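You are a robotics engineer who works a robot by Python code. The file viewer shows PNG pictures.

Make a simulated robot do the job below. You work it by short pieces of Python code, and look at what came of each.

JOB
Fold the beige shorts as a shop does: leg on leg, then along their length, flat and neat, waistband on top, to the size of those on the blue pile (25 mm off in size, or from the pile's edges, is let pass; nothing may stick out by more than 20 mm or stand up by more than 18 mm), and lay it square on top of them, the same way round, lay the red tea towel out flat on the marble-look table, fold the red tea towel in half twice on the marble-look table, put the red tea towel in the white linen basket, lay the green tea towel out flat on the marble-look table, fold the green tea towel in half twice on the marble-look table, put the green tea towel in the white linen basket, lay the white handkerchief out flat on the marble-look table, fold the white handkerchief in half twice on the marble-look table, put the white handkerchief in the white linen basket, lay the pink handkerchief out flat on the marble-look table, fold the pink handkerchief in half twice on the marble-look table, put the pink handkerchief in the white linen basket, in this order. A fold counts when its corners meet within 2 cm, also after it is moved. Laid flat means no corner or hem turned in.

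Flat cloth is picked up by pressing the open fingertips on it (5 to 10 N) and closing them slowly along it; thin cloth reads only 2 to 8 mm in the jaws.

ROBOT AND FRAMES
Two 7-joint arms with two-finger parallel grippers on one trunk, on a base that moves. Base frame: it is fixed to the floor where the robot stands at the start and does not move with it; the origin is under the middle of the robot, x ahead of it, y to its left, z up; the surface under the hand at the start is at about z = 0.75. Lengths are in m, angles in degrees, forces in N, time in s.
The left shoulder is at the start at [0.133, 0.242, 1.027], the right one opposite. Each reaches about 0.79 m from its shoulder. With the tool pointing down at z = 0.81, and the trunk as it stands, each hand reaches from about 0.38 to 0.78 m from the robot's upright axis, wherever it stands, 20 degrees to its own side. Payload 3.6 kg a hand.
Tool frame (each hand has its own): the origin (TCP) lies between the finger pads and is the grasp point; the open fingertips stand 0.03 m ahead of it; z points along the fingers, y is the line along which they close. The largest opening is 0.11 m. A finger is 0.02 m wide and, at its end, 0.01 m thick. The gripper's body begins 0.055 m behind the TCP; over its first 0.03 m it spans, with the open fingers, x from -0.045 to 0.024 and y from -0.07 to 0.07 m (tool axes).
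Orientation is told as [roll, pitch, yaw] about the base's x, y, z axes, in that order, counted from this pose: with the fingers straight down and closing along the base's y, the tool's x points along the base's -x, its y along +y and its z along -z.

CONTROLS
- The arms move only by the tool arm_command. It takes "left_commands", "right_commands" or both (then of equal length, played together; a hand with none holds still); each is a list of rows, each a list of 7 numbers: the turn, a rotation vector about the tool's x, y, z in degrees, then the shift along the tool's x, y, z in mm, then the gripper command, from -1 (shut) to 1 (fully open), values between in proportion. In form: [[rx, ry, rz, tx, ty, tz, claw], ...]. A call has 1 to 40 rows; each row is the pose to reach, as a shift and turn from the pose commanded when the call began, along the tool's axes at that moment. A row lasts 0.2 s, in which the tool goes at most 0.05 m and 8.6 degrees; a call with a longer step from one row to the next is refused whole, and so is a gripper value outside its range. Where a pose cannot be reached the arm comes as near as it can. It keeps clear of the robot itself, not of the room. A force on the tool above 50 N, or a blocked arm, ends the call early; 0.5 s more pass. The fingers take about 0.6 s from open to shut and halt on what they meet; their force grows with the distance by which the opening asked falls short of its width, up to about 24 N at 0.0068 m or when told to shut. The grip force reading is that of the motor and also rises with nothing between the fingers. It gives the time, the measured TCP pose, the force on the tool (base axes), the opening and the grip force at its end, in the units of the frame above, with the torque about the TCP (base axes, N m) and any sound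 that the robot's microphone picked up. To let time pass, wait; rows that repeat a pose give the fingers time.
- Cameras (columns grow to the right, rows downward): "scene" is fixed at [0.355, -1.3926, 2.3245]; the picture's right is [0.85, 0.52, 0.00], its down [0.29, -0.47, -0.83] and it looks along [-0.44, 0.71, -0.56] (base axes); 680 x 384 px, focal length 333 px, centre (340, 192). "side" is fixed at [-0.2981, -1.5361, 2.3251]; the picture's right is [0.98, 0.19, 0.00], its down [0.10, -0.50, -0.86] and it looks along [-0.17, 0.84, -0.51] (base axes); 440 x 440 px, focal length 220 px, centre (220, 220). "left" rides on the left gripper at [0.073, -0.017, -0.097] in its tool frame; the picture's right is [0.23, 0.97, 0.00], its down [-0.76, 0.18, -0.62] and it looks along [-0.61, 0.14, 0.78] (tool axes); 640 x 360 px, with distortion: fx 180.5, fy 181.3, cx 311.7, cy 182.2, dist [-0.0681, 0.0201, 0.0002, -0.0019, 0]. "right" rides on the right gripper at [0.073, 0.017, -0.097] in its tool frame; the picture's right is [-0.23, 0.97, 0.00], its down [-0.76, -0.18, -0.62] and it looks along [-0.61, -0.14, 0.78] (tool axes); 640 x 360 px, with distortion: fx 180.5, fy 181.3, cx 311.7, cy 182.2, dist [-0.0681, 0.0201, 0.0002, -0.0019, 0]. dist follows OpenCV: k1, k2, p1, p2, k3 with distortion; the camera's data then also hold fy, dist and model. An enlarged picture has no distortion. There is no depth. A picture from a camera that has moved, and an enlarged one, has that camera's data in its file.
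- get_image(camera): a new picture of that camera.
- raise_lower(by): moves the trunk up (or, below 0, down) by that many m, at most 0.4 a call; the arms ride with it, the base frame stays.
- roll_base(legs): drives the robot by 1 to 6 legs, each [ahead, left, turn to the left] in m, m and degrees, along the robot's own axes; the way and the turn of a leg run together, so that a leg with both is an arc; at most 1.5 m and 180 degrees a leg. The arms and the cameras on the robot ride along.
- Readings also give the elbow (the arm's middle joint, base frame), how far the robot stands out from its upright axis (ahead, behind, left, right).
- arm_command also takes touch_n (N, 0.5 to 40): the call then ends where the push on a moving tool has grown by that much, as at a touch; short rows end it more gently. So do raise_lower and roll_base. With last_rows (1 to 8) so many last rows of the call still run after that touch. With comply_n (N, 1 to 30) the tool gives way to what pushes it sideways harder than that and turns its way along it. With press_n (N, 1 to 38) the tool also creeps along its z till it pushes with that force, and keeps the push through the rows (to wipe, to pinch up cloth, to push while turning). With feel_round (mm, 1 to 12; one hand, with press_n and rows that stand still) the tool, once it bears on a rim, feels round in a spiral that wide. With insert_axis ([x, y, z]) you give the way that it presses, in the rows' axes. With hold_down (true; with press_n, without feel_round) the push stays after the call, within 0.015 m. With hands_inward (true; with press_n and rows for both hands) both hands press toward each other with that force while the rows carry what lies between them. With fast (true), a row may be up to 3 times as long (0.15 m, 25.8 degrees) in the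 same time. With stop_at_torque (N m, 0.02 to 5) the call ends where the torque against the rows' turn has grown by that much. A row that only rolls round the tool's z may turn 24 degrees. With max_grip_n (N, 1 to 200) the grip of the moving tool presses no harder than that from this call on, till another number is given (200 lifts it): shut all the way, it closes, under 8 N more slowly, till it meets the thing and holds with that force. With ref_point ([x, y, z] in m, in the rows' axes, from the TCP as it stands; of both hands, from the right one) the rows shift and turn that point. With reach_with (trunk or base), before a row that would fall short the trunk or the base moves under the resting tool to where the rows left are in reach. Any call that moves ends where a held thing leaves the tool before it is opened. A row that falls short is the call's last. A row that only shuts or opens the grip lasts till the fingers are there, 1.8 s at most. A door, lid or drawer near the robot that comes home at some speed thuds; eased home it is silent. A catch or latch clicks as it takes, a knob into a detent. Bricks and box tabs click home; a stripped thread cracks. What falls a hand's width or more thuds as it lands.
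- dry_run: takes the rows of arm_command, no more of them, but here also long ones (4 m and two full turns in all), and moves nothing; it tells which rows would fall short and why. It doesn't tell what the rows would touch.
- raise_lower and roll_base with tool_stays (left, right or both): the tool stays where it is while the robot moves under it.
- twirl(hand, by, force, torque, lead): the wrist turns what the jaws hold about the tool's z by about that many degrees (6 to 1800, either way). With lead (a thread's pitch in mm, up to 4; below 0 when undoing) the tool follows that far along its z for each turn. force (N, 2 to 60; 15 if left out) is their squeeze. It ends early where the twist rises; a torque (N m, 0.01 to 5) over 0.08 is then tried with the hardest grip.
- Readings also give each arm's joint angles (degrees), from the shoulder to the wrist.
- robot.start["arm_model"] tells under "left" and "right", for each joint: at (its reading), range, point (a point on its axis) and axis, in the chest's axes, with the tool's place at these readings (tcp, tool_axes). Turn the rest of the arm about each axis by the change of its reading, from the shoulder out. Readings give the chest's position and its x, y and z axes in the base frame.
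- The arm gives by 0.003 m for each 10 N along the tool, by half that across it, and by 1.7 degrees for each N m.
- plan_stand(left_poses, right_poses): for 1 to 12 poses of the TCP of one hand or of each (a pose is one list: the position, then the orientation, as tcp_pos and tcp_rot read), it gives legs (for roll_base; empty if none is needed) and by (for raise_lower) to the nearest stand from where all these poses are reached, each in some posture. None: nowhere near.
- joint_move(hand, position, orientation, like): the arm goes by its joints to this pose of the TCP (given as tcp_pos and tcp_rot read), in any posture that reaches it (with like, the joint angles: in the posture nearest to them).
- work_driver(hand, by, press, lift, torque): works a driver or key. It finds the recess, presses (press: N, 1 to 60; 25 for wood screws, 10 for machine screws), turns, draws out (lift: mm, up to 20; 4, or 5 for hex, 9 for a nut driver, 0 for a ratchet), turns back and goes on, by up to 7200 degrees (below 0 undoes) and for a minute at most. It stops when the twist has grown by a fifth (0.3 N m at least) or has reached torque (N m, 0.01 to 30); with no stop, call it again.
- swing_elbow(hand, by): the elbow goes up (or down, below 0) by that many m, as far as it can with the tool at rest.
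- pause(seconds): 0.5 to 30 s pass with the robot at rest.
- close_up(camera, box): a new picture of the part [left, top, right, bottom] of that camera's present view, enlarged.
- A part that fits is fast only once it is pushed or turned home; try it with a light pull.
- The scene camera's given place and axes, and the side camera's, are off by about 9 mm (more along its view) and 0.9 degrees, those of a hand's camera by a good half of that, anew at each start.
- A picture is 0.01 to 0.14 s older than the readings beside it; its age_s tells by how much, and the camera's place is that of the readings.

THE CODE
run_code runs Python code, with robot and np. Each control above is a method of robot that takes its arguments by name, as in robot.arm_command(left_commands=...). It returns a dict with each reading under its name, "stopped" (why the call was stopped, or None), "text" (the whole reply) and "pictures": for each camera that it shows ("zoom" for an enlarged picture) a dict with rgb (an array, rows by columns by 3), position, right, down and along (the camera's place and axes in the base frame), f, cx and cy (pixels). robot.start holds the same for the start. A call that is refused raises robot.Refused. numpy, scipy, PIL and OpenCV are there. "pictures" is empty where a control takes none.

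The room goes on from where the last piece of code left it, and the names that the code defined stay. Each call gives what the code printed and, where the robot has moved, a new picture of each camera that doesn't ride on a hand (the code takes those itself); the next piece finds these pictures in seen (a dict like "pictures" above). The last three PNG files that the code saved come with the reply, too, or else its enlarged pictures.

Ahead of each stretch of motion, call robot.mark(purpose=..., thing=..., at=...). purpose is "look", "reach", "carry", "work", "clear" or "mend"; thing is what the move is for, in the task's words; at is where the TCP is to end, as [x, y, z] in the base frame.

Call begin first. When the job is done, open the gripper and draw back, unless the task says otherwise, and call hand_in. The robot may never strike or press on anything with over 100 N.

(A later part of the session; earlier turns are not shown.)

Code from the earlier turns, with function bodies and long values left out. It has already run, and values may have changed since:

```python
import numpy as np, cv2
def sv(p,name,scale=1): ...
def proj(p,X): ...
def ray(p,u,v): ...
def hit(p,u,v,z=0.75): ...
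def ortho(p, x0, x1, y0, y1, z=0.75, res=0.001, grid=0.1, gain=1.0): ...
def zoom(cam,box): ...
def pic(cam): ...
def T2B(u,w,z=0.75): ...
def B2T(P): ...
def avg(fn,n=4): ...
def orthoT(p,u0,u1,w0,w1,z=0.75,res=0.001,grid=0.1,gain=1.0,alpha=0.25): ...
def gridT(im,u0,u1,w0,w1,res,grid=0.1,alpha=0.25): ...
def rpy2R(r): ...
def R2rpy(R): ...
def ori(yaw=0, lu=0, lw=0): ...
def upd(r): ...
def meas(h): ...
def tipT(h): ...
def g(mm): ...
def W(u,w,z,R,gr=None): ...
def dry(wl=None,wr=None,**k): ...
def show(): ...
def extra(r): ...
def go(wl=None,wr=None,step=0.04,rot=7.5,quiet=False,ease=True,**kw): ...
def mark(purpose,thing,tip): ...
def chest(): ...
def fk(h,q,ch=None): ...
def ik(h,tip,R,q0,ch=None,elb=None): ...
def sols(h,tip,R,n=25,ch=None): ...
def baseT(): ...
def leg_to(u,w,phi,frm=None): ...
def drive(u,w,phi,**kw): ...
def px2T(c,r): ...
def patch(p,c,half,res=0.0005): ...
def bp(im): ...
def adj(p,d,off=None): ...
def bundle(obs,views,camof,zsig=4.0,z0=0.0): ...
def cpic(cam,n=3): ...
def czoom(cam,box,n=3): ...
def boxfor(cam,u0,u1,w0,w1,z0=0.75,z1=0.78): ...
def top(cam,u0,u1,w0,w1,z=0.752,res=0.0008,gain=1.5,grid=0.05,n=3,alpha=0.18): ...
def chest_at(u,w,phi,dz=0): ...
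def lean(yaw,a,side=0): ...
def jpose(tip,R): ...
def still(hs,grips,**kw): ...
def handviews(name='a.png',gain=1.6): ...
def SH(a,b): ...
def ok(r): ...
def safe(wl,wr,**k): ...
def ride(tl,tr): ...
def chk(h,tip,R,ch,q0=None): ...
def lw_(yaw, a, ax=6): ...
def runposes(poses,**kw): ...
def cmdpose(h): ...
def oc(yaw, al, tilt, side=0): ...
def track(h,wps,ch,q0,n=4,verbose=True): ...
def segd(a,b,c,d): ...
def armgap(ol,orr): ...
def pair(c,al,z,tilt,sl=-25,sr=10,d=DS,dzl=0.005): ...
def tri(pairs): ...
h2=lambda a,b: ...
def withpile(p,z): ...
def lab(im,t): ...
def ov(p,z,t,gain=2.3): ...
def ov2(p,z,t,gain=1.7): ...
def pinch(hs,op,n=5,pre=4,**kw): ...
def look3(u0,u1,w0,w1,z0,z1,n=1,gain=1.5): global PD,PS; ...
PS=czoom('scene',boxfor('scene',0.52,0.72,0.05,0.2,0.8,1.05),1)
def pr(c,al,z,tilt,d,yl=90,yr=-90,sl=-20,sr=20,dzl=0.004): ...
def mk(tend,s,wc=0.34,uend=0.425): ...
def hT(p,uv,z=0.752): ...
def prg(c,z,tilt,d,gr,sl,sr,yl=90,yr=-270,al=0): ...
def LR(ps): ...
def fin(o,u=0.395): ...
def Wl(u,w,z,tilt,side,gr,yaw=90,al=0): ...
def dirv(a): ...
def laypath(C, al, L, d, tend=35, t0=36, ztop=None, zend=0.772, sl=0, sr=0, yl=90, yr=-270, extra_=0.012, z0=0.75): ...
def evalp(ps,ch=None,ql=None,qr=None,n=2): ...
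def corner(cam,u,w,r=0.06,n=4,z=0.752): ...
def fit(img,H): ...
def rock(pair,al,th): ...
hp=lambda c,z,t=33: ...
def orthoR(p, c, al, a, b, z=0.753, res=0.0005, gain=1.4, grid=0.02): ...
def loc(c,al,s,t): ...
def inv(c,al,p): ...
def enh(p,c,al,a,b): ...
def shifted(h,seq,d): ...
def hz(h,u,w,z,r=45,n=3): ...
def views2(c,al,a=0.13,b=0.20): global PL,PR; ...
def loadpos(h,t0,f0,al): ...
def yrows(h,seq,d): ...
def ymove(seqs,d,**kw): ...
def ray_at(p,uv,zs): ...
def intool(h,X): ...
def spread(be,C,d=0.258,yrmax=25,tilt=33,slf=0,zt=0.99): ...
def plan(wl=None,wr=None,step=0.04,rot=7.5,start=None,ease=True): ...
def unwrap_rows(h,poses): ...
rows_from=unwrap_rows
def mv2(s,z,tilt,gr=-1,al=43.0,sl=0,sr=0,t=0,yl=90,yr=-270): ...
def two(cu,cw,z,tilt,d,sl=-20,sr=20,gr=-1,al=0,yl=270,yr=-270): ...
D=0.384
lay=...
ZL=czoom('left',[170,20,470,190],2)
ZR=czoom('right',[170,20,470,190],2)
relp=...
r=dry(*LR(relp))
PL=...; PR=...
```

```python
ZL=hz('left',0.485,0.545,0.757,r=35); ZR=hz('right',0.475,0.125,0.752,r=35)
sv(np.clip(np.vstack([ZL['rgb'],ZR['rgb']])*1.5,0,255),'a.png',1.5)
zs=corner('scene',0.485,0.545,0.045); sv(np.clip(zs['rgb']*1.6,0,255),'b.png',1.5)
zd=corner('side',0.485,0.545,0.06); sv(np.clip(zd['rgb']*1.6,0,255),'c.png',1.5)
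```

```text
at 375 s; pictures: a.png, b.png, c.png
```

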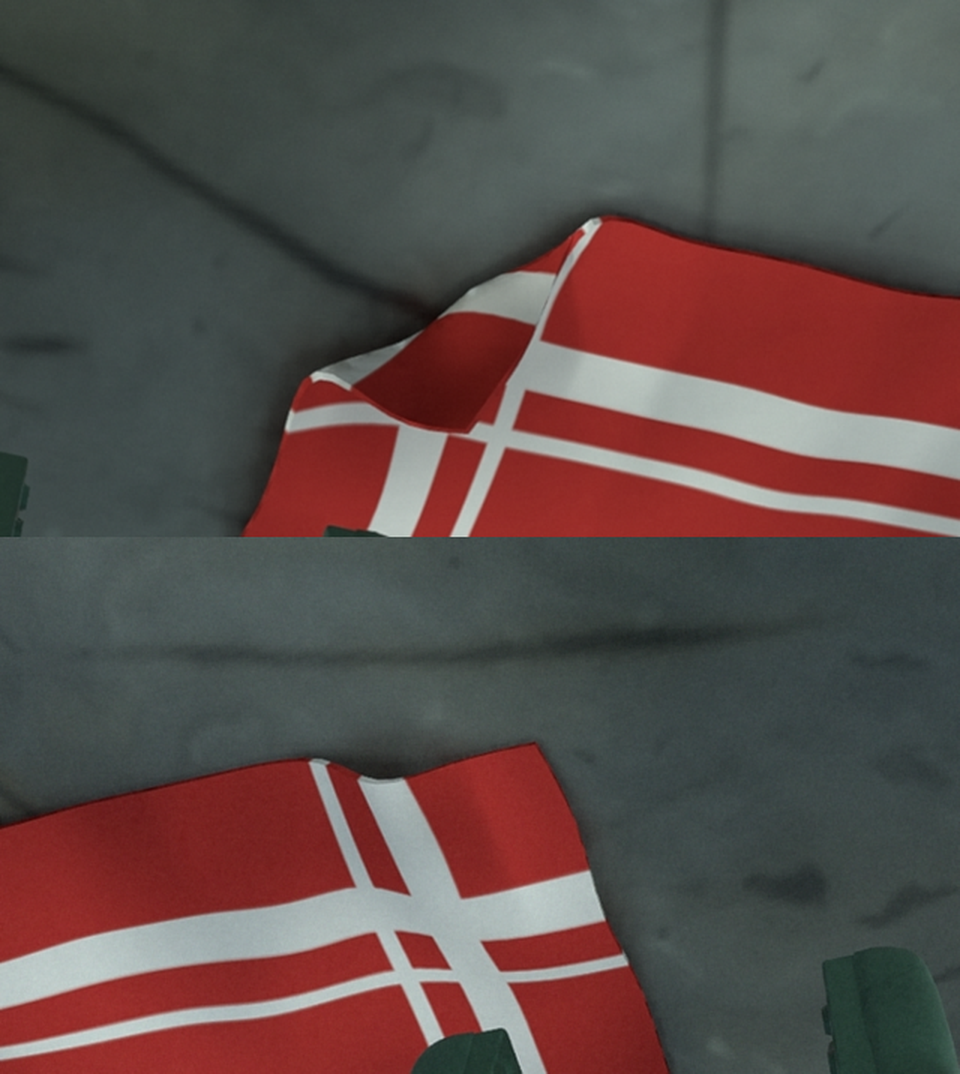

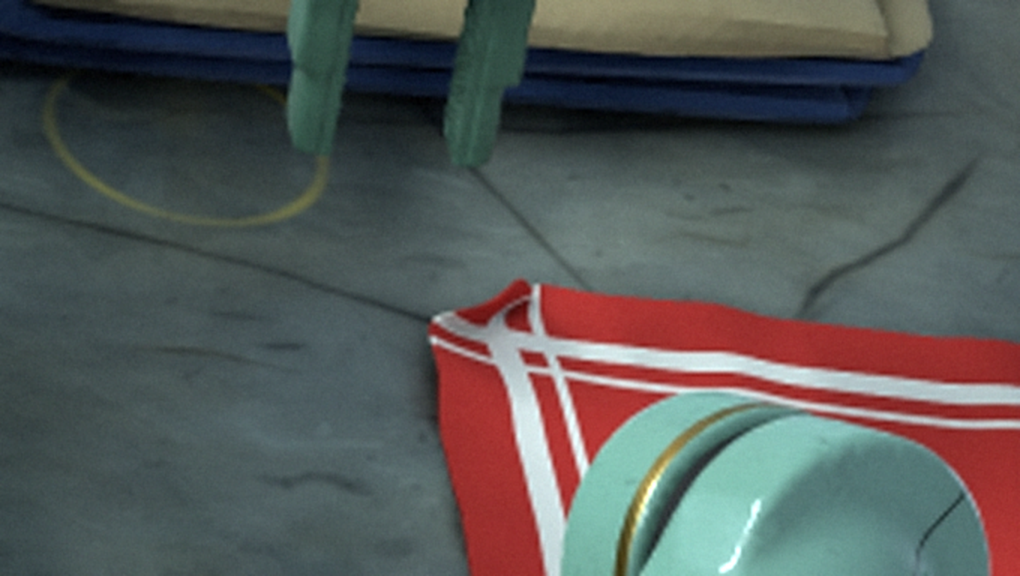

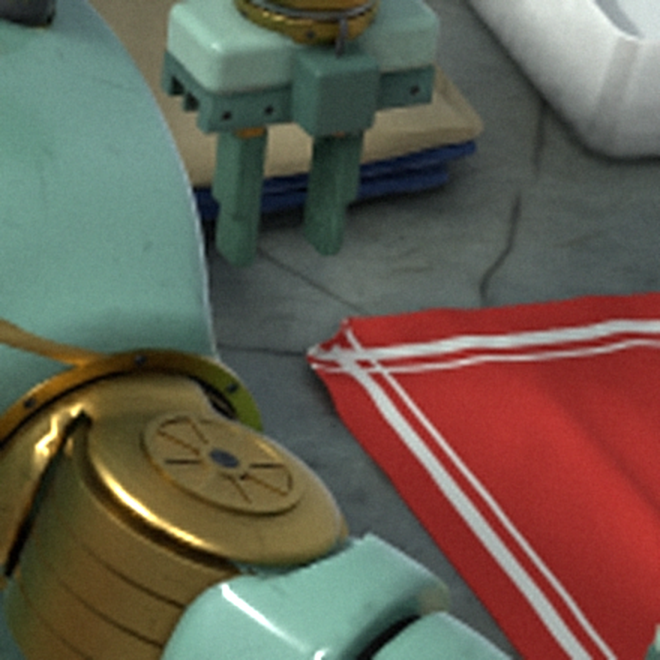

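```python
print(tri([(ZL,(470/1.5,431/1.5)),(zs,(497/1.5,325/1.5))]))
Rw=oc(225,0,0)
mark('mend','red tea towel',(0.455,0.574,0.759))
go([W(0.50,0.515,0.80,oc(240,0,0),g(14)),W(0.510,0.511,0.766,Rw,-1)],None,step=0.03,quiet=True)
r=go([W(0.510,0.511,0.750,Rw,-1)],None,step=0.004,ease=False,touch_n=1.5)
zt=tipT('left')[2]; print(zt)
```

```text
(array([0.4856, 0.5253, 0.7622]), array([5.8, 5.8]))
  >> left joints allow a turn about the tool's z of: [260.0, -110.0]
  >> left joints allow a turn about the tool's z of: [260.0, -110.0] | stopped in row 5 (left hand): the force on the tool changed by as much as was asked; the commanded pose now lies on the row's line, as far along as the tool got
left tip [0.5102 0.5107 0.7554] rot [0.1, 0.1, -114.7] F [-0.4, 0.1, 1.4] w 0.0 gf 18.8 elb [0.38  0.768 0.995] q [101.2, 43.0, -90.5, 111.9, -130.3, 105.1, 81.3]
right tip [0.4399 0.1278 0.8199] rot [-4.4, -5.9, 110.8] F [0.0, 0.5, -0.4] w 0.0323 gf 0.1 elb [ 0.314 -0.161  1.002] q [98.6, 59.5, -76.1, 133.8, -128.0, 110.0, 127.3]
t 378.4 base [0.    0.333] 0.1 chest [0.115 0.336 1.033] stopped stopped in row 5 (left hand): the force on the tool changed by as much as was asked; the commanded pose now lies on the row's line, as far along as the tool got
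0.7554000913851331
at 378 s; pictures: scene, side
```

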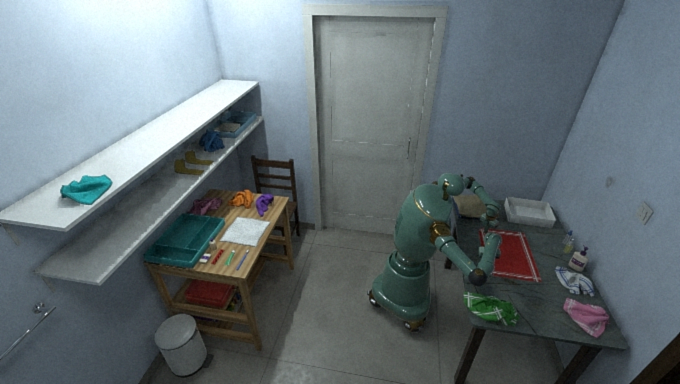

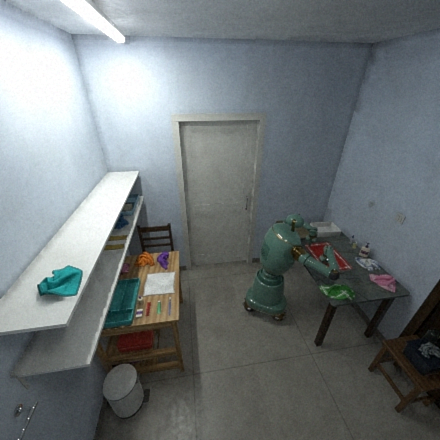

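```python
go([W(0.509,0.512,0.7575,Rw,-1),W(0.482,0.543,0.7573,Rw,-1),W(0.452,0.577,0.7570,Rw,-1)],None,step=0.012,ease=False,quiet=True)
go([W(0.47,0.56,0.80,oc(240,0,0),g(20)),W(0.52,0.54,0.82,oc(260,0,0),g(34))],None,step=0.03)
ZL=hz('left',0.485,0.545,0.757,r=40); sv(np.clip(ZL['rgb']*1.5,0,255),'a.png',1.5)
sv(top('scene',0.40,0.88,0.03,0.63,res=0.0006,grid=0.05),'b.png')
```

```text
>> left joints allow a turn about the tool's z of: [260.0, -120.0]
  >> left joints allow a turn about the tool's z of: [290.0, -90.0]
left tip [0.5214 0.5397 0.8192] rot [-0.4, 0.1, -79.8] F [-0.7, 0.0, -0.3] w 0.035 gf 0.1 elb [0.37  0.784 1.017] q [105.3, 46.5, -83.5, 110.5, -129.5, 116.8, 104.9]
right tip [0.4401 0.1279 0.8198] rot [-4.4, -5.9, 110.8] F [0.2, 0.4, -0.5] w 0.0323 gf 0.1 elb [ 0.314 -0.161  1.002] q [98.6, 59.5, -76.1, 133.8, -128.0, 110.0, 127.3]
t 382.1 base [0.    0.333] 0.1 chest [0.115 0.336 1.033] stopped None
at 382 s; pictures: scene, side, a.png, b.png
```

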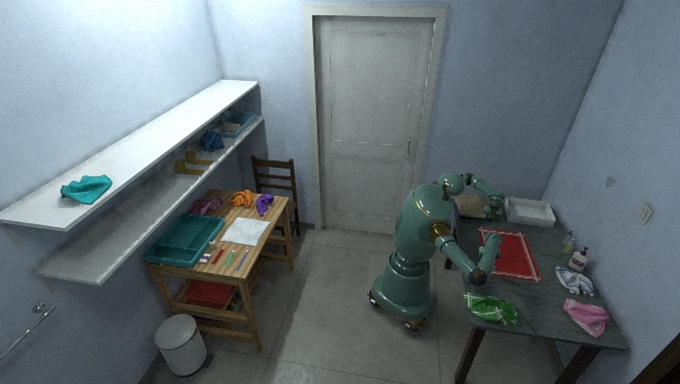

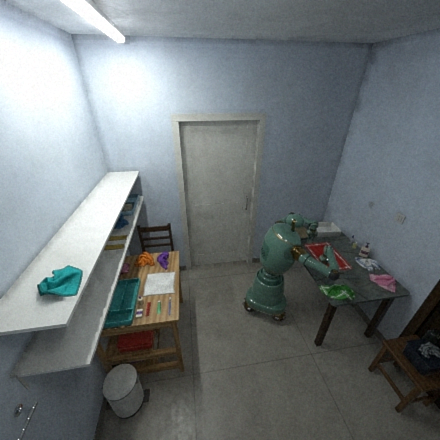

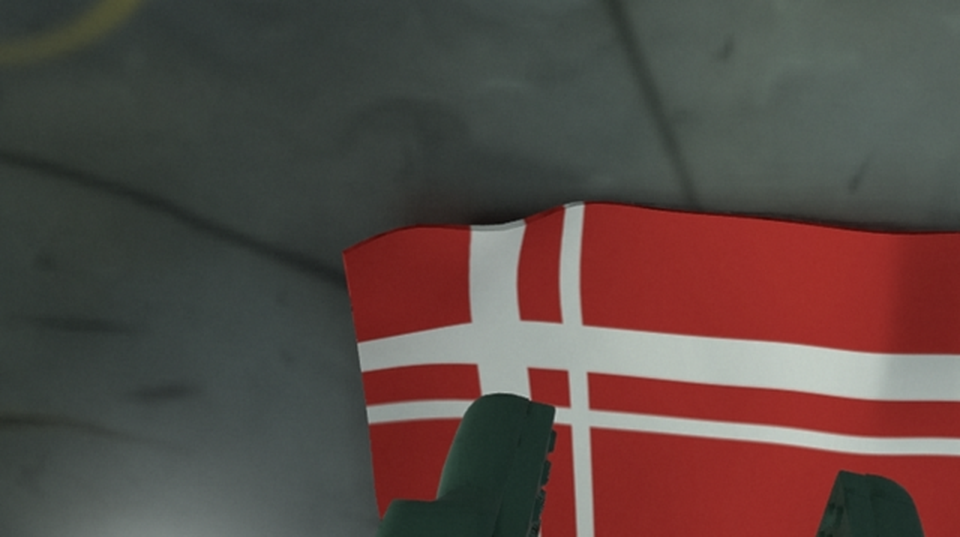

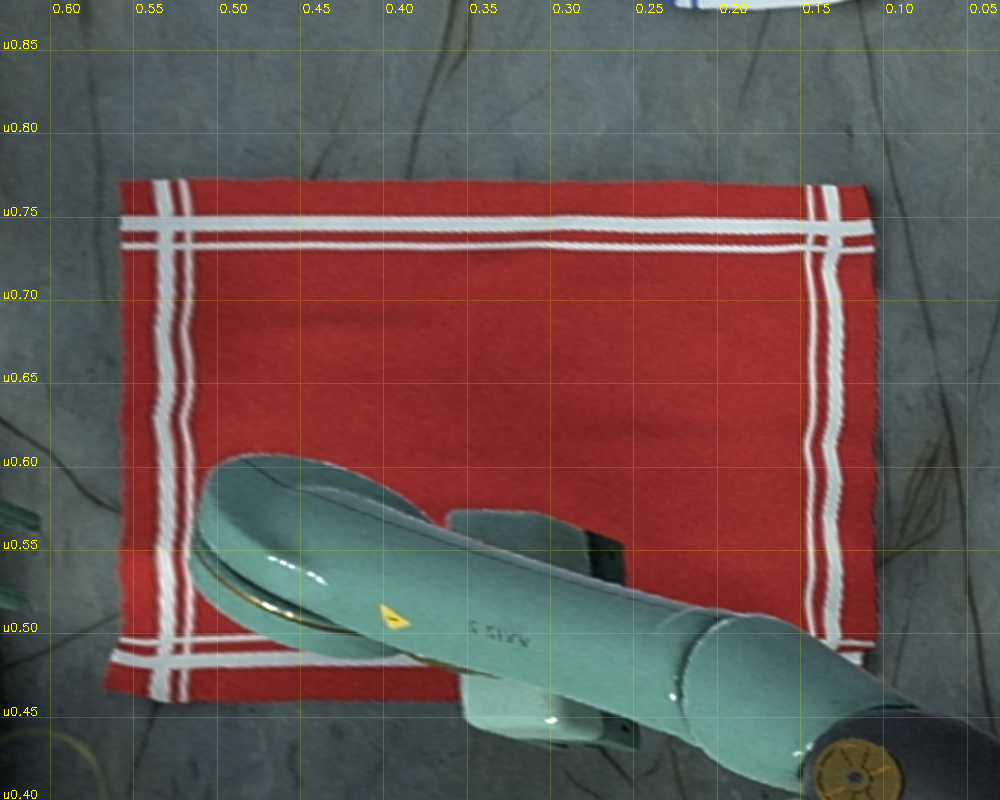

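```python
BS=czoom('scene',boxfor('scene',0.66,1.03,0.63,0.92,0.75,0.84),4); BD=czoom('side',boxfor('side',0.66,1.03,0.63,0.92,0.75,0.84),4)
sv(np.clip(BS['rgb']*1.3,0,255),'a.png',2); sv(np.clip(BD['rgb']*1.3,0,255),'b.png',2)
BL=cpic('left',3); sv(np.clip(BL['rgb']*1.4,0,255),'c.png',2)
```

```text
at 382 s; pictures: a.png, b.png, c.png
```

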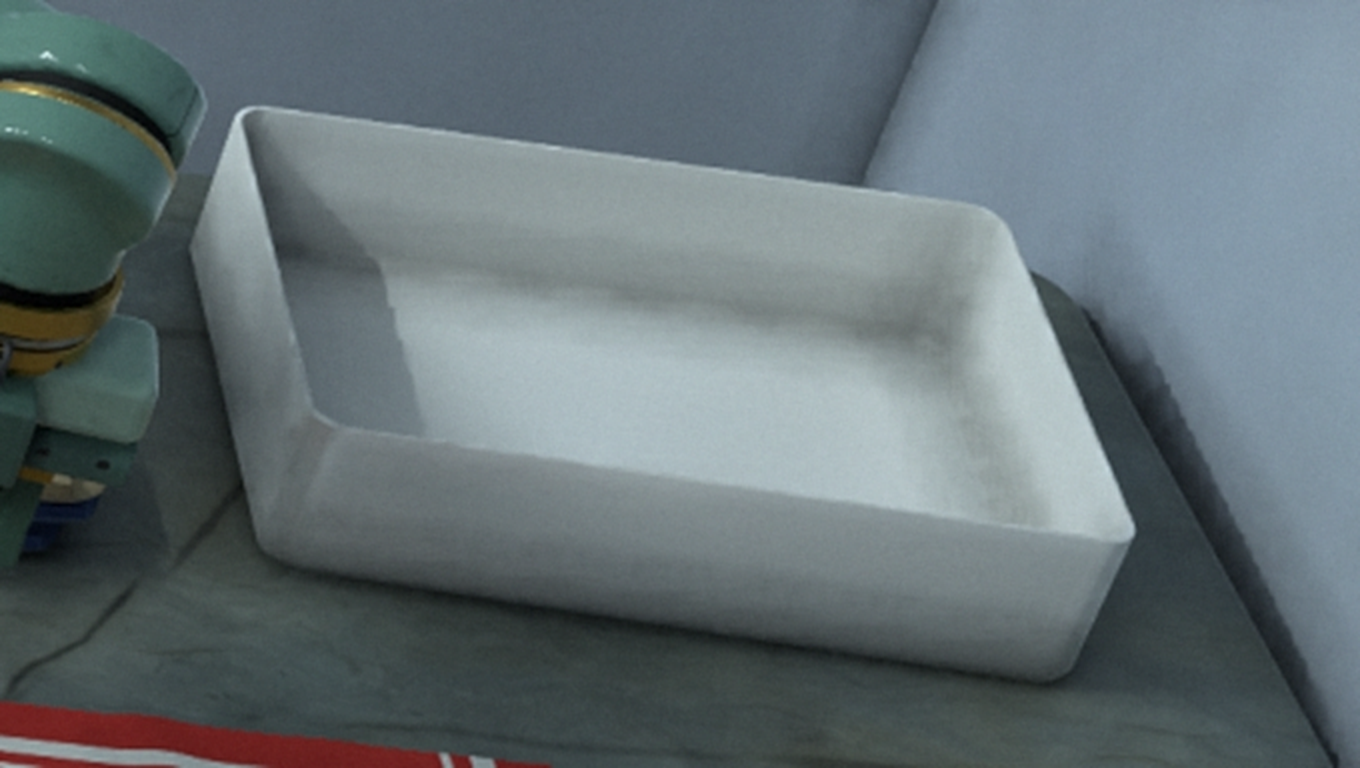

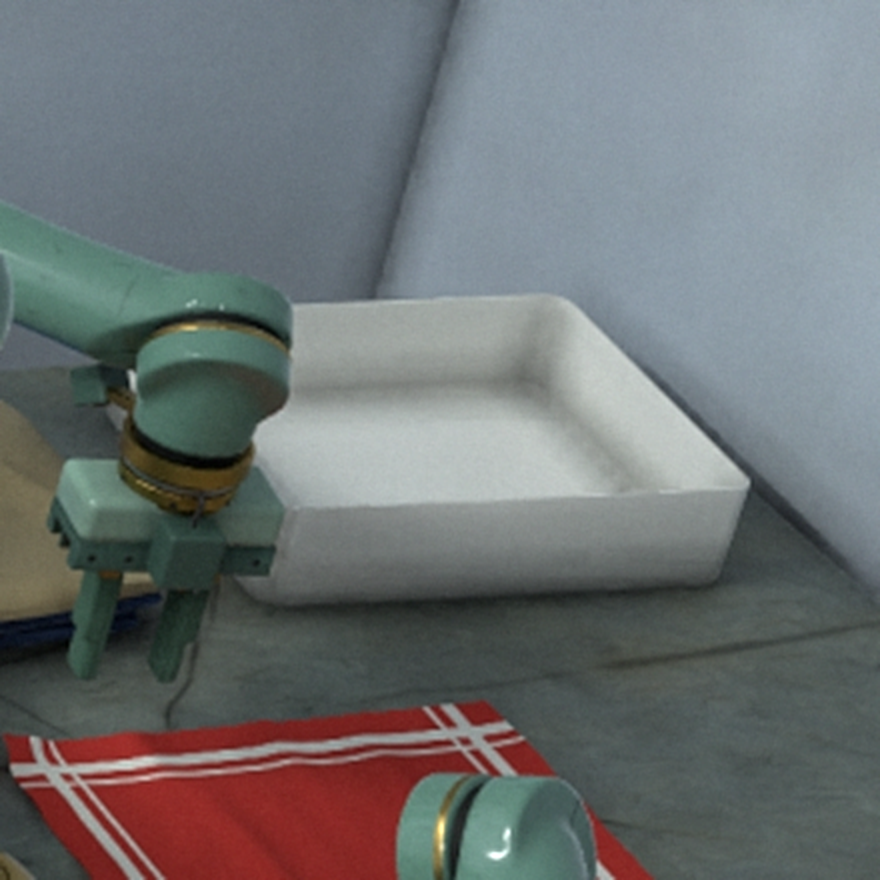

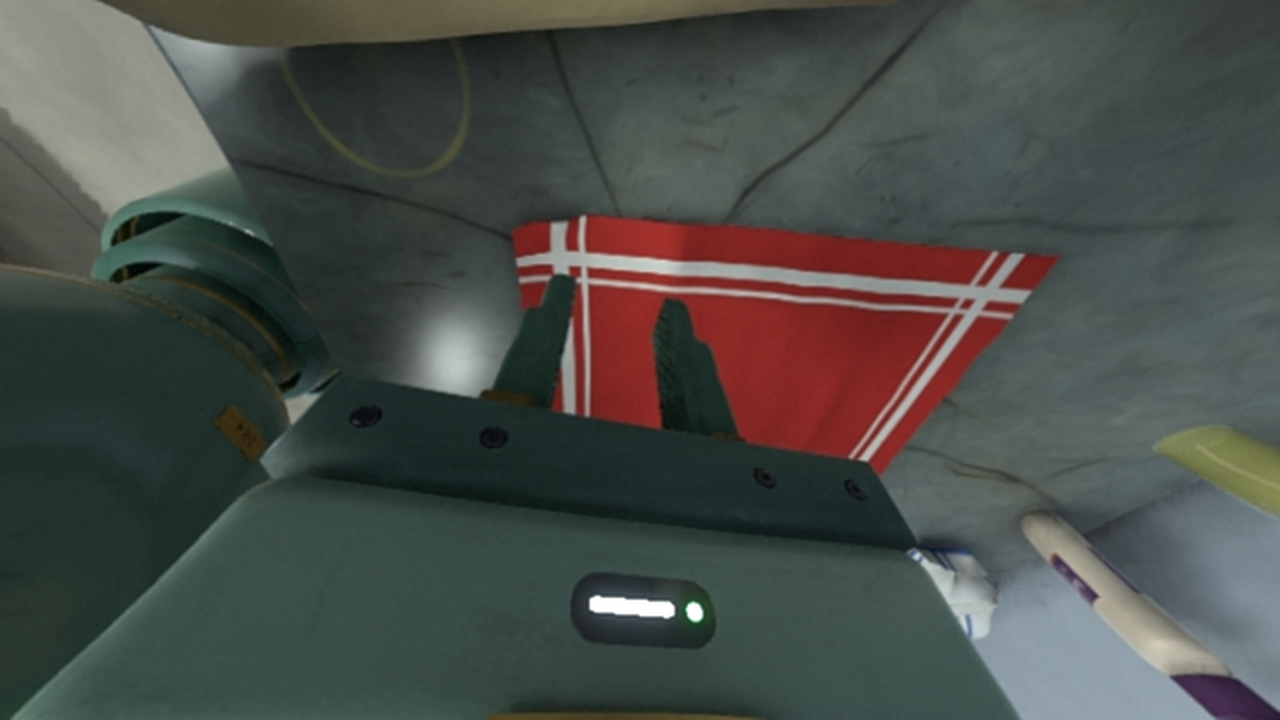

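```python
for nm,uv in [('NR',(262,560)),('FR',(1065,686)),('NL',(188,248))]: print('bottom',nm,np.round(hT(BS,uv,0.751),4))
for z in (0.815,0.825,0.835):
    print(z,[np.round(hT(BS,uv,z)[:2],3).tolist() for uv in [(316,425),(1140,543),(242,104),(1002,208)]])
    print('   side',[np.round(hT(BD,uv,z)[:2],3).tolist() for uv in [(290,510),(755,489),(562,293)]])
print(tri([(BS,h2(1140,543)),(BD,h2(755,489))]),tri([(BS,h2(1002,208)),(BD,h2(562,293))]),tri([(BS,h2(316,425)),(BD,h2(290,510))]))
```

```text
bottom NR [0.6891 0.6676 0.751 ]
bottom FR [0.9818 0.6476 0.751 ]
bottom NL [0.7015 0.8842 0.751 ]
0.815 [[0.694, 0.675], [0.991, 0.66], [0.71, 0.904], [1.005, 0.886]]
   side [[0.697, 0.675], [0.989, 0.655], [1.004, 0.884]]
0.825 [[0.688, 0.661], [0.984, 0.646], [0.704, 0.888], [0.998, 0.871]]
   side [[0.687, 0.662], [0.977, 0.642], [0.992, 0.87]]
0.835 [[0.683, 0.648], [0.976, 0.632], [0.699, 0.873], [0.99, 0.856]]
   side [[0.677, 0.648], [0.965, 0.629], [0.98, 0.855]]
(array([0.9891, 0.656 , 0.8162]), array([1.4, 1.4])) (array([1.0057, 0.8865, 0.8142]), array([0.6, 0.6])) (array([0.69  , 0.666 , 0.8218]), array([0., 0.]))
at 382 s; pictures: none, as the robot has not moved
```

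```python
BK=np.array([0.8455,0.771]); BKa=-3.3
def dtest(ps,tag=''):
    A,B=LR(ps); res=plan(A,B); N=len(res['left']); idx=list(range(N)) if N<=40 else list(np.round(np.linspace(0,N-1,40)).astype(int))
    r=robot.dry_run(**{h+'_commands':rows_from(h,[res[h][i] for i in idx]) for h in res}); print(tag,N,r['text'][:420]); return r
for al in (0,50,-50):
  for d,s in ((0.11,0),(0.11,6),(0.11,12),(0.10,10)):
    ps=[two(0.58,0.333,0.82,0,0.25,sl=-s,sr=s,al=al*0.6),two(0.58,0.333,0.76,0,d,sl=-s,sr=s,al=al)]
    dtest(ps,'al%d d%.2f s%d'%(al,d,s))
```

```text
al0 d0.11 s0 8 every row is in reach
al0 d0.11 s6 8 every row is in reach
al0 d0.11 s12 8 every row is in reach
al0 d0.10 s10 8 every row is in reach
al50 d0.11 s0 12 every row is in reach
al50 d0.11 s6 12 every row is in reach
al50 d0.11 s12 12 every row is in reach
al50 d0.10 s10 12 every row is in reach
al-50 d0.11 s0 9 every row is in reach
al-50 d0.11 s6 9 every row is in reach
al-50 d0.11 s12 9 every row is in reach
al-50 d0.10 s10 9 every row is in reach
at 382 s; pictures: scene, side
```

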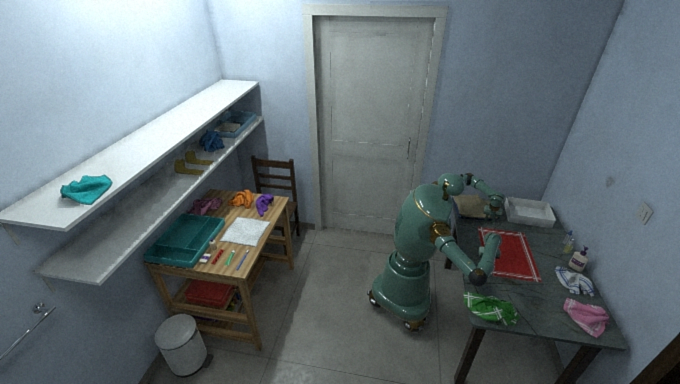

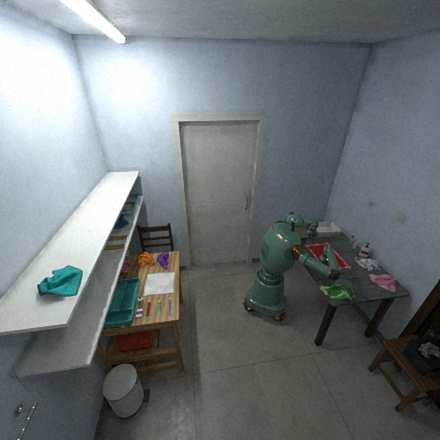

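```python
for d,s in ((0.09,0),(0.07,0),(0.03,0)):
    dtest([two(0.58,0.333,0.82,0,0.25,sl=-s,sr=s),two(0.58,0.333,0.76,0,d,sl=-s,sr=s)],'d%.2f'%d)
def bpath(sl=-12,sr=12,d=0.112,t0=52,t1=22,L=0.226,z0=0.757):
    k=dict(sl=sl,sr=sr,al=BKa); P=lambda s:loc(BK,BKa,s,0)
    return [two(*P(95),z0+L+0.08,t0,d,**k),two(*P(100),z0+L-0.005,t0,d,**k),two(*P(45),z0+0.17,t0-6,d,**k),two(*P(-40),z0+0.10,(t0+t1)/2,d,**k),two(*P(-100),z0+0.04,t1,d,**k)]
ql=[123.6,28.7,-70.4,59.3,-121.5,92.6,87.8]; qr=[123.4,29.9,-71.3,58.9,-119.1,91.7,86.4]
for b in [(0.09,0.58,10),(0.09,0.62,8),(0.09,0.55,15),(0.09,0.66,5)]:
    ch=chest_at(*b); ps=bpath(); A,B=LR(ps)
    ol=track('left',A,ch,ql,n=2,verbose=False)[2:]; orr=track('right',B,ch,qr,n=2,verbose=False)[2:]
    print(b,'L e%.3f R e%.3f'%(max(x[1] for x in ol),max(x[1] for x in orr)),'max elbow w %.2f'%max(B2T(x[3][3])[1] for x in ol),'min elb z %.2f %.2f'%(min(x[3][3][2] for x in ol),min(x[3][3][2] for x in orr)),'q4',np.round([min(x[0][3] for x in ol),min(x[0][3] for x in orr)]),'gap %.3f'%armgap(ol,orr))
```

```text
d0.09 8 every row is in reach
d0.07 8 left hand would fall short: row 8 (row 8: the arm would meet the other arm; short by 0.019 m and 0.0 degrees; another posture of the arm reaches the last pose; with reach_with the robot looks for a place from which the rows are in reach)
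d0.03 9 left hand would fall short: row 8, 9 (row 8: the arm would meet the other arm; short by 0.011 m and 0.0 degrees; another posture of the arm reaches the last pose; with reach_with the robot looks for a place from which the rows are in reach)
right hand would fall short: row 8, 9 (row 8: the arm would meet the other arm; short by 0.017 m and 0.0 degrees; another posture of the arm reaches the last pose; with reach_with
(0.09, 0.58, 10) L e0.008 R e0.001 max elbow w 1.03 min elb z 0.99 1.03 q4 [11. 12.] gap 0.153
(0.09, 0.62, 8) L e0.002 R e0.000 max elbow w 1.06 min elb z 0.99 1.01 q4 [12. 30.] gap 0.153
(0.09, 0.55, 15) L e0.024 R e0.000 max elbow w 1.00 min elb z 1.00 1.01 q4 [11. 27.] gap 0.150
(0.09, 0.66, 5) L e0.000 R e0.000 max elbow w 1.08 min elb z 0.98 1.00 q4 [31. 34.] gap 0.153
at 382 s; pictures: scene, side
```

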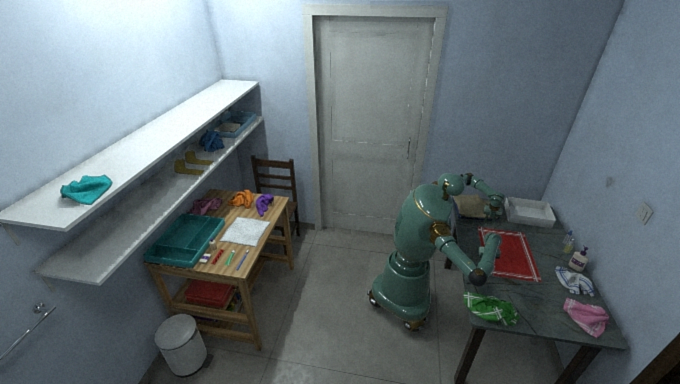

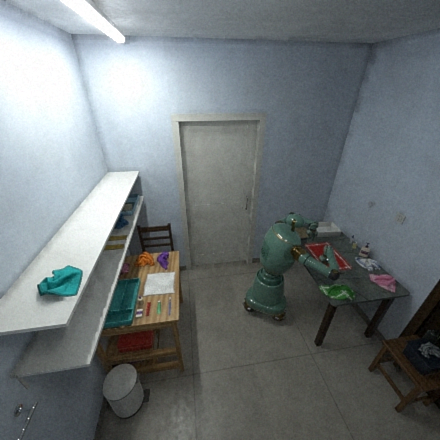

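```python
def fold1(Cp,d,be,C,sl,sr,tilt=32,L=0.142,alp=0):
    e=dirv(be); C=np.array(C); k=dict(sl=sl,sr=sr,al=be)
    up=[two(*Cp,0.79,0,d+0.002,sl=0,sr=0,al=alp),two(*(Cp*0.8+0.2*C),0.87,8,d+0.002,sl=sl*0.3,sr=sr*0.3,al=alp*0.85+be*0.15),two(*(Cp*0.45+0.55*C),0.915,20,d+0.002,sl=sl*0.7,sr=sr*0.7,al=alp*0.4+be*0.6),two(*(C+e*0.0),0.912,tilt+6,d+0.002,**k)]
    lay=[two(*(C-e*0.02),0.75+L-0.004,tilt+6,d+0.002,**k),two(*(C-e*0.06),0.75+L-0.022,tilt+6,d+0.002,**k),two(*(C-e*0.105),0.75+0.52*L,tilt+3,d+0.002,**k),two(*(C-e*0.145),0.788,tilt,d+0.002,**k),two(*(C-e*0.160),0.768,tilt-3,d+0.001,**k)]
    return up,lay
Cp=np.array([0.615,0.332]); pre=[two(*Cp,0.80,0,0.38,sl=0,sr=0),two(*Cp,0.752,0,0.38,sl=0,sr=0)]
for be,C,sl,sr in [(35,(0.69,0.38),-15,0),(-35,(0.69,0.27),0,15),(40,(0.69,0.38),-20,-5),(-40,(0.69,0.27),5,20)]:
    up,lay=fold1(Cp,0.38,be,C,sl,sr); dtest(pre+up+lay,str((be,C))); print('   ',evalp(pre+up+lay))
```

```text
(35, (0.69, 0.38)) 27 left hand would fall short: row 22, 23, 24, 25, 26, 27 (row 22: joint 5, 7 at its end (1 is at the shoulder); short by 0.009 m and 0.0 degrees; another posture of the arm reaches the last pose; with reach_with the robot looks for a place from which the rows are in reach)
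     l e0.021/12 marg [49, 56, 53, 7, 1, 41, 1] minelbz 0.97 r e0.000/0 marg [56, 42, 61, 33, 33, 52, 56] minelbz 0.96 gap 0.380
(-35, (0.69, 0.27)) 27 right hand would fall short: row 23, 24, 25, 26, 27 (row 23: joint 5, 7 at its end (1 is at the shoulder); short by 0.032 m and 1.0 degrees; another posture of the arm reaches the last pose; with reach_with the robot looks for a place from which the rows are in reach)
     l e0.000/0 marg [56, 39, 62, 46, 31, 49, 67] minelbz 0.95 r e0.020/11 marg [50, 57, 51, 5, 1, 44, 1] minelbz 0.97 gap 0.380
(40, (0.69, 0.38)) 28 left hand would fall short: row 22, 23, 24, 25, 26, 27, 28 (row 22: joint 5, 7 at its end (1 is at the shoulder); short by 0.02 m and 0.0 degrees; another posture of the arm reaches the last pose; with reach_with the robot looks for a place from which the rows are in reach)
     l e0.028/16 marg [52, 56, 56, 8, 1, 40, 1] minelbz 0.96 r e0.000/0 marg [55, 38, 61, 33, 33, 51, 56] minelbz 0.96 gap 0.380
(-40, (0.69, 0.27)) 28 right hand would fall short: row 22, 23, 24, 25, 26, 27, 28 (row 22: joint 5, 7 at its end (1 is at the shoulder); short by 0.012 m and 1.0 degrees; another posture of the arm reaches the last pose; with reach_with the robot looks for a place from which the rows are in reach)
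     l e0.000/0 marg [55, 35, 62, 45, 31, 49, 67] minelbz 0.96 r e0.027/16 marg [53, 57, 54, 5, 1, 43, 1] minelbz 0.96 gap 0.380
at 382 s; pictures: scene, side
```

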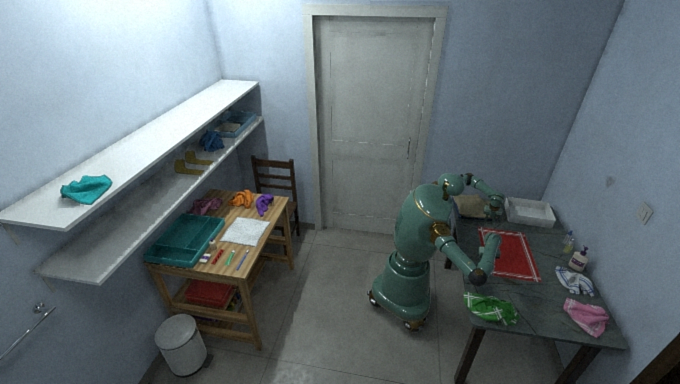

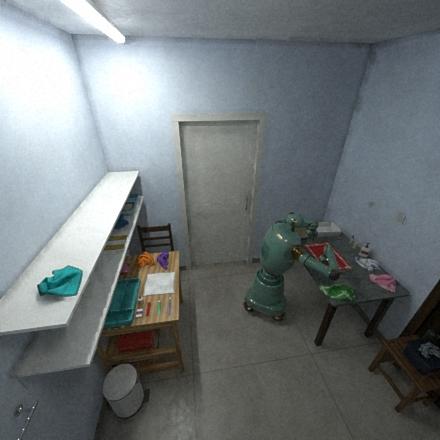

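```python
for be,C,sl,sr,tl in [(30,(0.72,0.41),-15,0,25),(30,(0.72,0.41),0,0,25),(30,(0.72,0.41),12,0,25),(35,(0.72,0.43),0,0,25),(35,(0.72,0.43),-15,0,25),(-35,(0.72,0.22),0,0,25),(-35,(0.72,0.22),0,15,25),(-40,(0.71,0.18),0,15,25)]:
    up,lay=fold1(Cp,0.38,be,C,sl,sr,tilt=tl); print(be,C,sl,sr,tl,evalp(pre+up+lay,n=1))
```

```text
30 (0.72, 0.41) -15 0 25  l e0.001/0 marg [59, 56, 59, 6, 1, 50, 1] minelbz 0.97 r e0.000/0 marg [55, 27, 61, 26, 32, 52, 67] minelbz 0.97 gap 0.380
30 (0.72, 0.41) 0 0 25  l e0.000/0 marg [48, 56, 49, 15, 4, 41, 3] minelbz 0.98 r e0.000/0 marg [55, 27, 61, 26, 32, 52, 67] minelbz 0.97 gap 0.374
30 (0.72, 0.41) 12 0 25  l e0.000/0 marg [43, 52, 43, 24, 8, 32, 6] minelbz 0.98 r e0.000/0 marg [55, 27, 61, 26, 32, 52, 67] minelbz 0.97 gap 0.329
35 (0.72, 0.43) 0 0 25  l e0.000/0 marg [47, 56, 49, 15, 1, 36, 1] minelbz 0.98 r e0.009/2 marg [55, 18, 54, 9, 33, 52, 67] minelbz 0.99 gap 0.349
35 (0.72, 0.43) -15 0 25  l e0.005/3 marg [57, 56, 61, 7, 1, 50, 1] minelbz 0.96 r e0.009/2 marg [55, 18, 54, 9, 33, 52, 67] minelbz 0.99 gap 0.380
-35 (0.72, 0.22) 0 0 25  l e0.012/3 marg [55, 16, 59, 9, 31, 50, 67] minelbz 0.98 r e0.000/0 marg [47, 57, 48, 13, 2, 38, 2] minelbz 0.99 gap 0.354
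-35 (0.72, 0.22) 0 15 25  l e0.012/3 marg [55, 16, 59, 9, 31, 50, 67] minelbz 0.98 r e0.004/2 marg [59, 57, 60, 5, 1, 52, 1] minelbz 0.96 gap 0.380
-40 (0.71, 0.18) 0 15 25  l e0.023/6 marg [55, 12, 62, 9, 31, 50, 67] minelbz 0.98 r e0.007/4 marg [57, 57, 61, 3, 1, 51, 1] minelbz 0.96 gap 0.380
at 382 s; pictures: none, as the robot has not moved
```

```python
def fold1(Cp,d,be,C,sl,sr,tilt=32,L=0.142,alp=0,yl=90,yr=-270):
    e=dirv(be); C=np.array(C); y=dict(yl=yl,yr=yr); k=dict(sl=sl,sr=sr,al=be,**y)
    up=[two(*Cp,0.79,0,d+0.002,sl=0,sr=0,al=alp,**y),two(*(Cp*0.85+0.15*C),0.87,8,d+0.002,sl=sl*0.3,sr=sr*0.3,al=alp*0.92+be*0.08,**y),two(*(Cp*0.45+0.55*C),0.75+L+0.028,20,d+0.002,sl=sl*0.7,sr=sr*0.7,al=alp*0.45+be*0.55,**y),two(*(C+e*0.0),0.75+L+0.02,tilt+6,d+0.002,**k)]
    lay=[two(*(C-e*0.02),0.75+L-0.004,tilt+6,d+0.002,**k),two(*(C-e*0.06),0.75+L-0.022,tilt+6,d+0.002,**k),two(*(C-e*0.105),0.75+0.52*L,tilt+3,d+0.002,**k),two(*(C-e*0.145),0.788,tilt,d+0.002,**k),two(*(C-e*0.160),0.768,tilt-3,d+0.001,**k)]
    return up,lay
pre=[two(*Cp,0.81,0,0.38,sl=0,sr=0,yl=175),two(*Cp,0.80,0,0.38,sl=0,sr=0,yl=90),two(*Cp,0.752,0,0.38,sl=0,sr=0,yl=90)]
for be,C,sl,sr,tl in [(40,(0.70,0.40),-15,0,30),(40,(0.70,0.40),0,0,30),(45,(0.69,0.40),-10,-5,30)]:
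    up,lay=fold1(Cp,0.38,be,C,sl,sr,tilt=tl); dtest(pre+up+lay,str((be,C))); print('   ',evalp(pre+up+lay,n=1))
```

```text
(40, (0.7, 0.4)) 40 every row is in reach
     l e0.000/0 marg [37, 41, 23, 5, 14, 57, 103] minelbz 1.04 r e0.000/0 marg [55, 27, 61, 22, 33, 51, 67] minelbz 0.96 gap 0.380
(40, (0.7, 0.4)) 40 every row is in reach
     l e0.000/0 marg [34, 41, 37, 17, 15, 43, 103] minelbz 1.04 r e0.000/0 marg [55, 27, 61, 22, 33, 51, 67] minelbz 0.96 gap 0.345
(45, (0.69, 0.4)) 40 every row is in reach
     l e0.000/0 marg [36, 38, 34, 11, 15, 45, 103] minelbz 1.04 r e0.000/0 marg [54, 26, 61, 24, 33, 51, 67] minelbz 0.96 gap 0.354
at 382 s; pictures: scene, side
```

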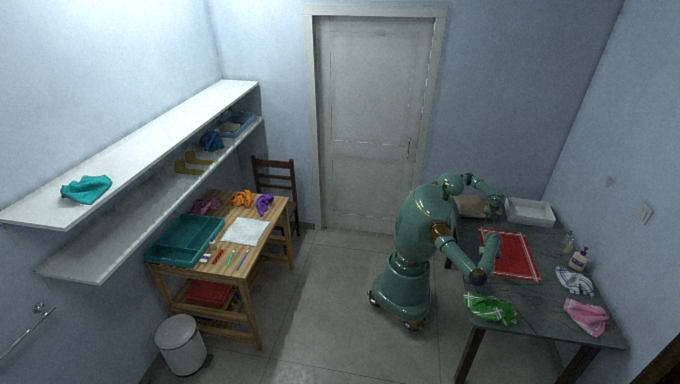

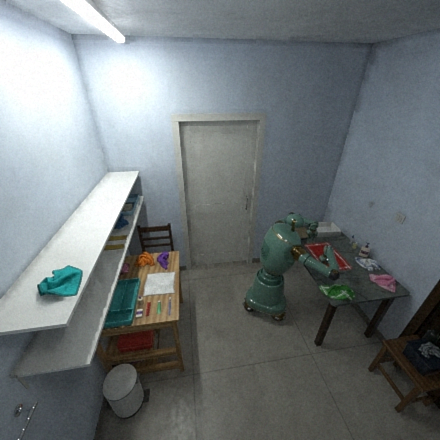

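```python
A_=[W(0.57,0.53,0.83,oc(180,0,0),g(34)),W(0.616,0.525,0.775,oc(90,0,0),g(34))]
B_=[W(0.54,0.135,0.825,oc(-270,0,0),g(34)),W(0.616,0.142,0.77,oc(-270,0,0),g(34))]
mark('reach','red tea towel',(0.616,0.33,0.757))
go(A_,B_,rot=18,fast=True)
def ends(cl,cr,al,a=0.18,b=0.07):
    global PL,PR
    PL=cpic('left',3); PR=cpic('right',3)
    sv(np.hstack([orthoR(PL,np.array(cl),al,a,b,z=0.757,res=0.0004,grid=0.02,gain=1.4),orthoR(PR,np.array(cr),al,a,b,z=0.751,res=0.0004,grid=0.02,gain=1.4)]),'a.png',1.3)
ends(tipT('left')[:2],tipT('right')[:2],0,b=0.09)
sv(top('scene',0.40,0.88,0.03,0.63,res=0.0006,grid=0.05),'b.png')
```

```text
>> left joints allow a turn about the tool's z of: [100.0, -260.0] | right joints allow a turn about the tool's z of: [80.0, -280.0]
left tip [0.6155 0.5252 0.7749] rot [0.2, 0.0, 109.8] F [-0.6, 0.1, -0.3] w 0.035 gf 0.1 elb [0.411 0.723 1.047] q [114.3, 32.9, -104.7, 83.9, -112.2, 94.7, -68.9]
right tip [0.6158 0.1423 0.7696] rot [-0.2, 0.0, 110.2] F [-0.2, 0.3, -0.4] w 0.0323 gf 0.0 elb [ 0.406 -0.058  0.994] q [101.2, 34.3, -85.3, 84.2, -131.3, 109.0, 104.3]
t 384.9 base [0.    0.333] 0.1 chest [0.115 0.336 1.033] stopped None
at 385 s; pictures: scene, side, a.png, b.png
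```

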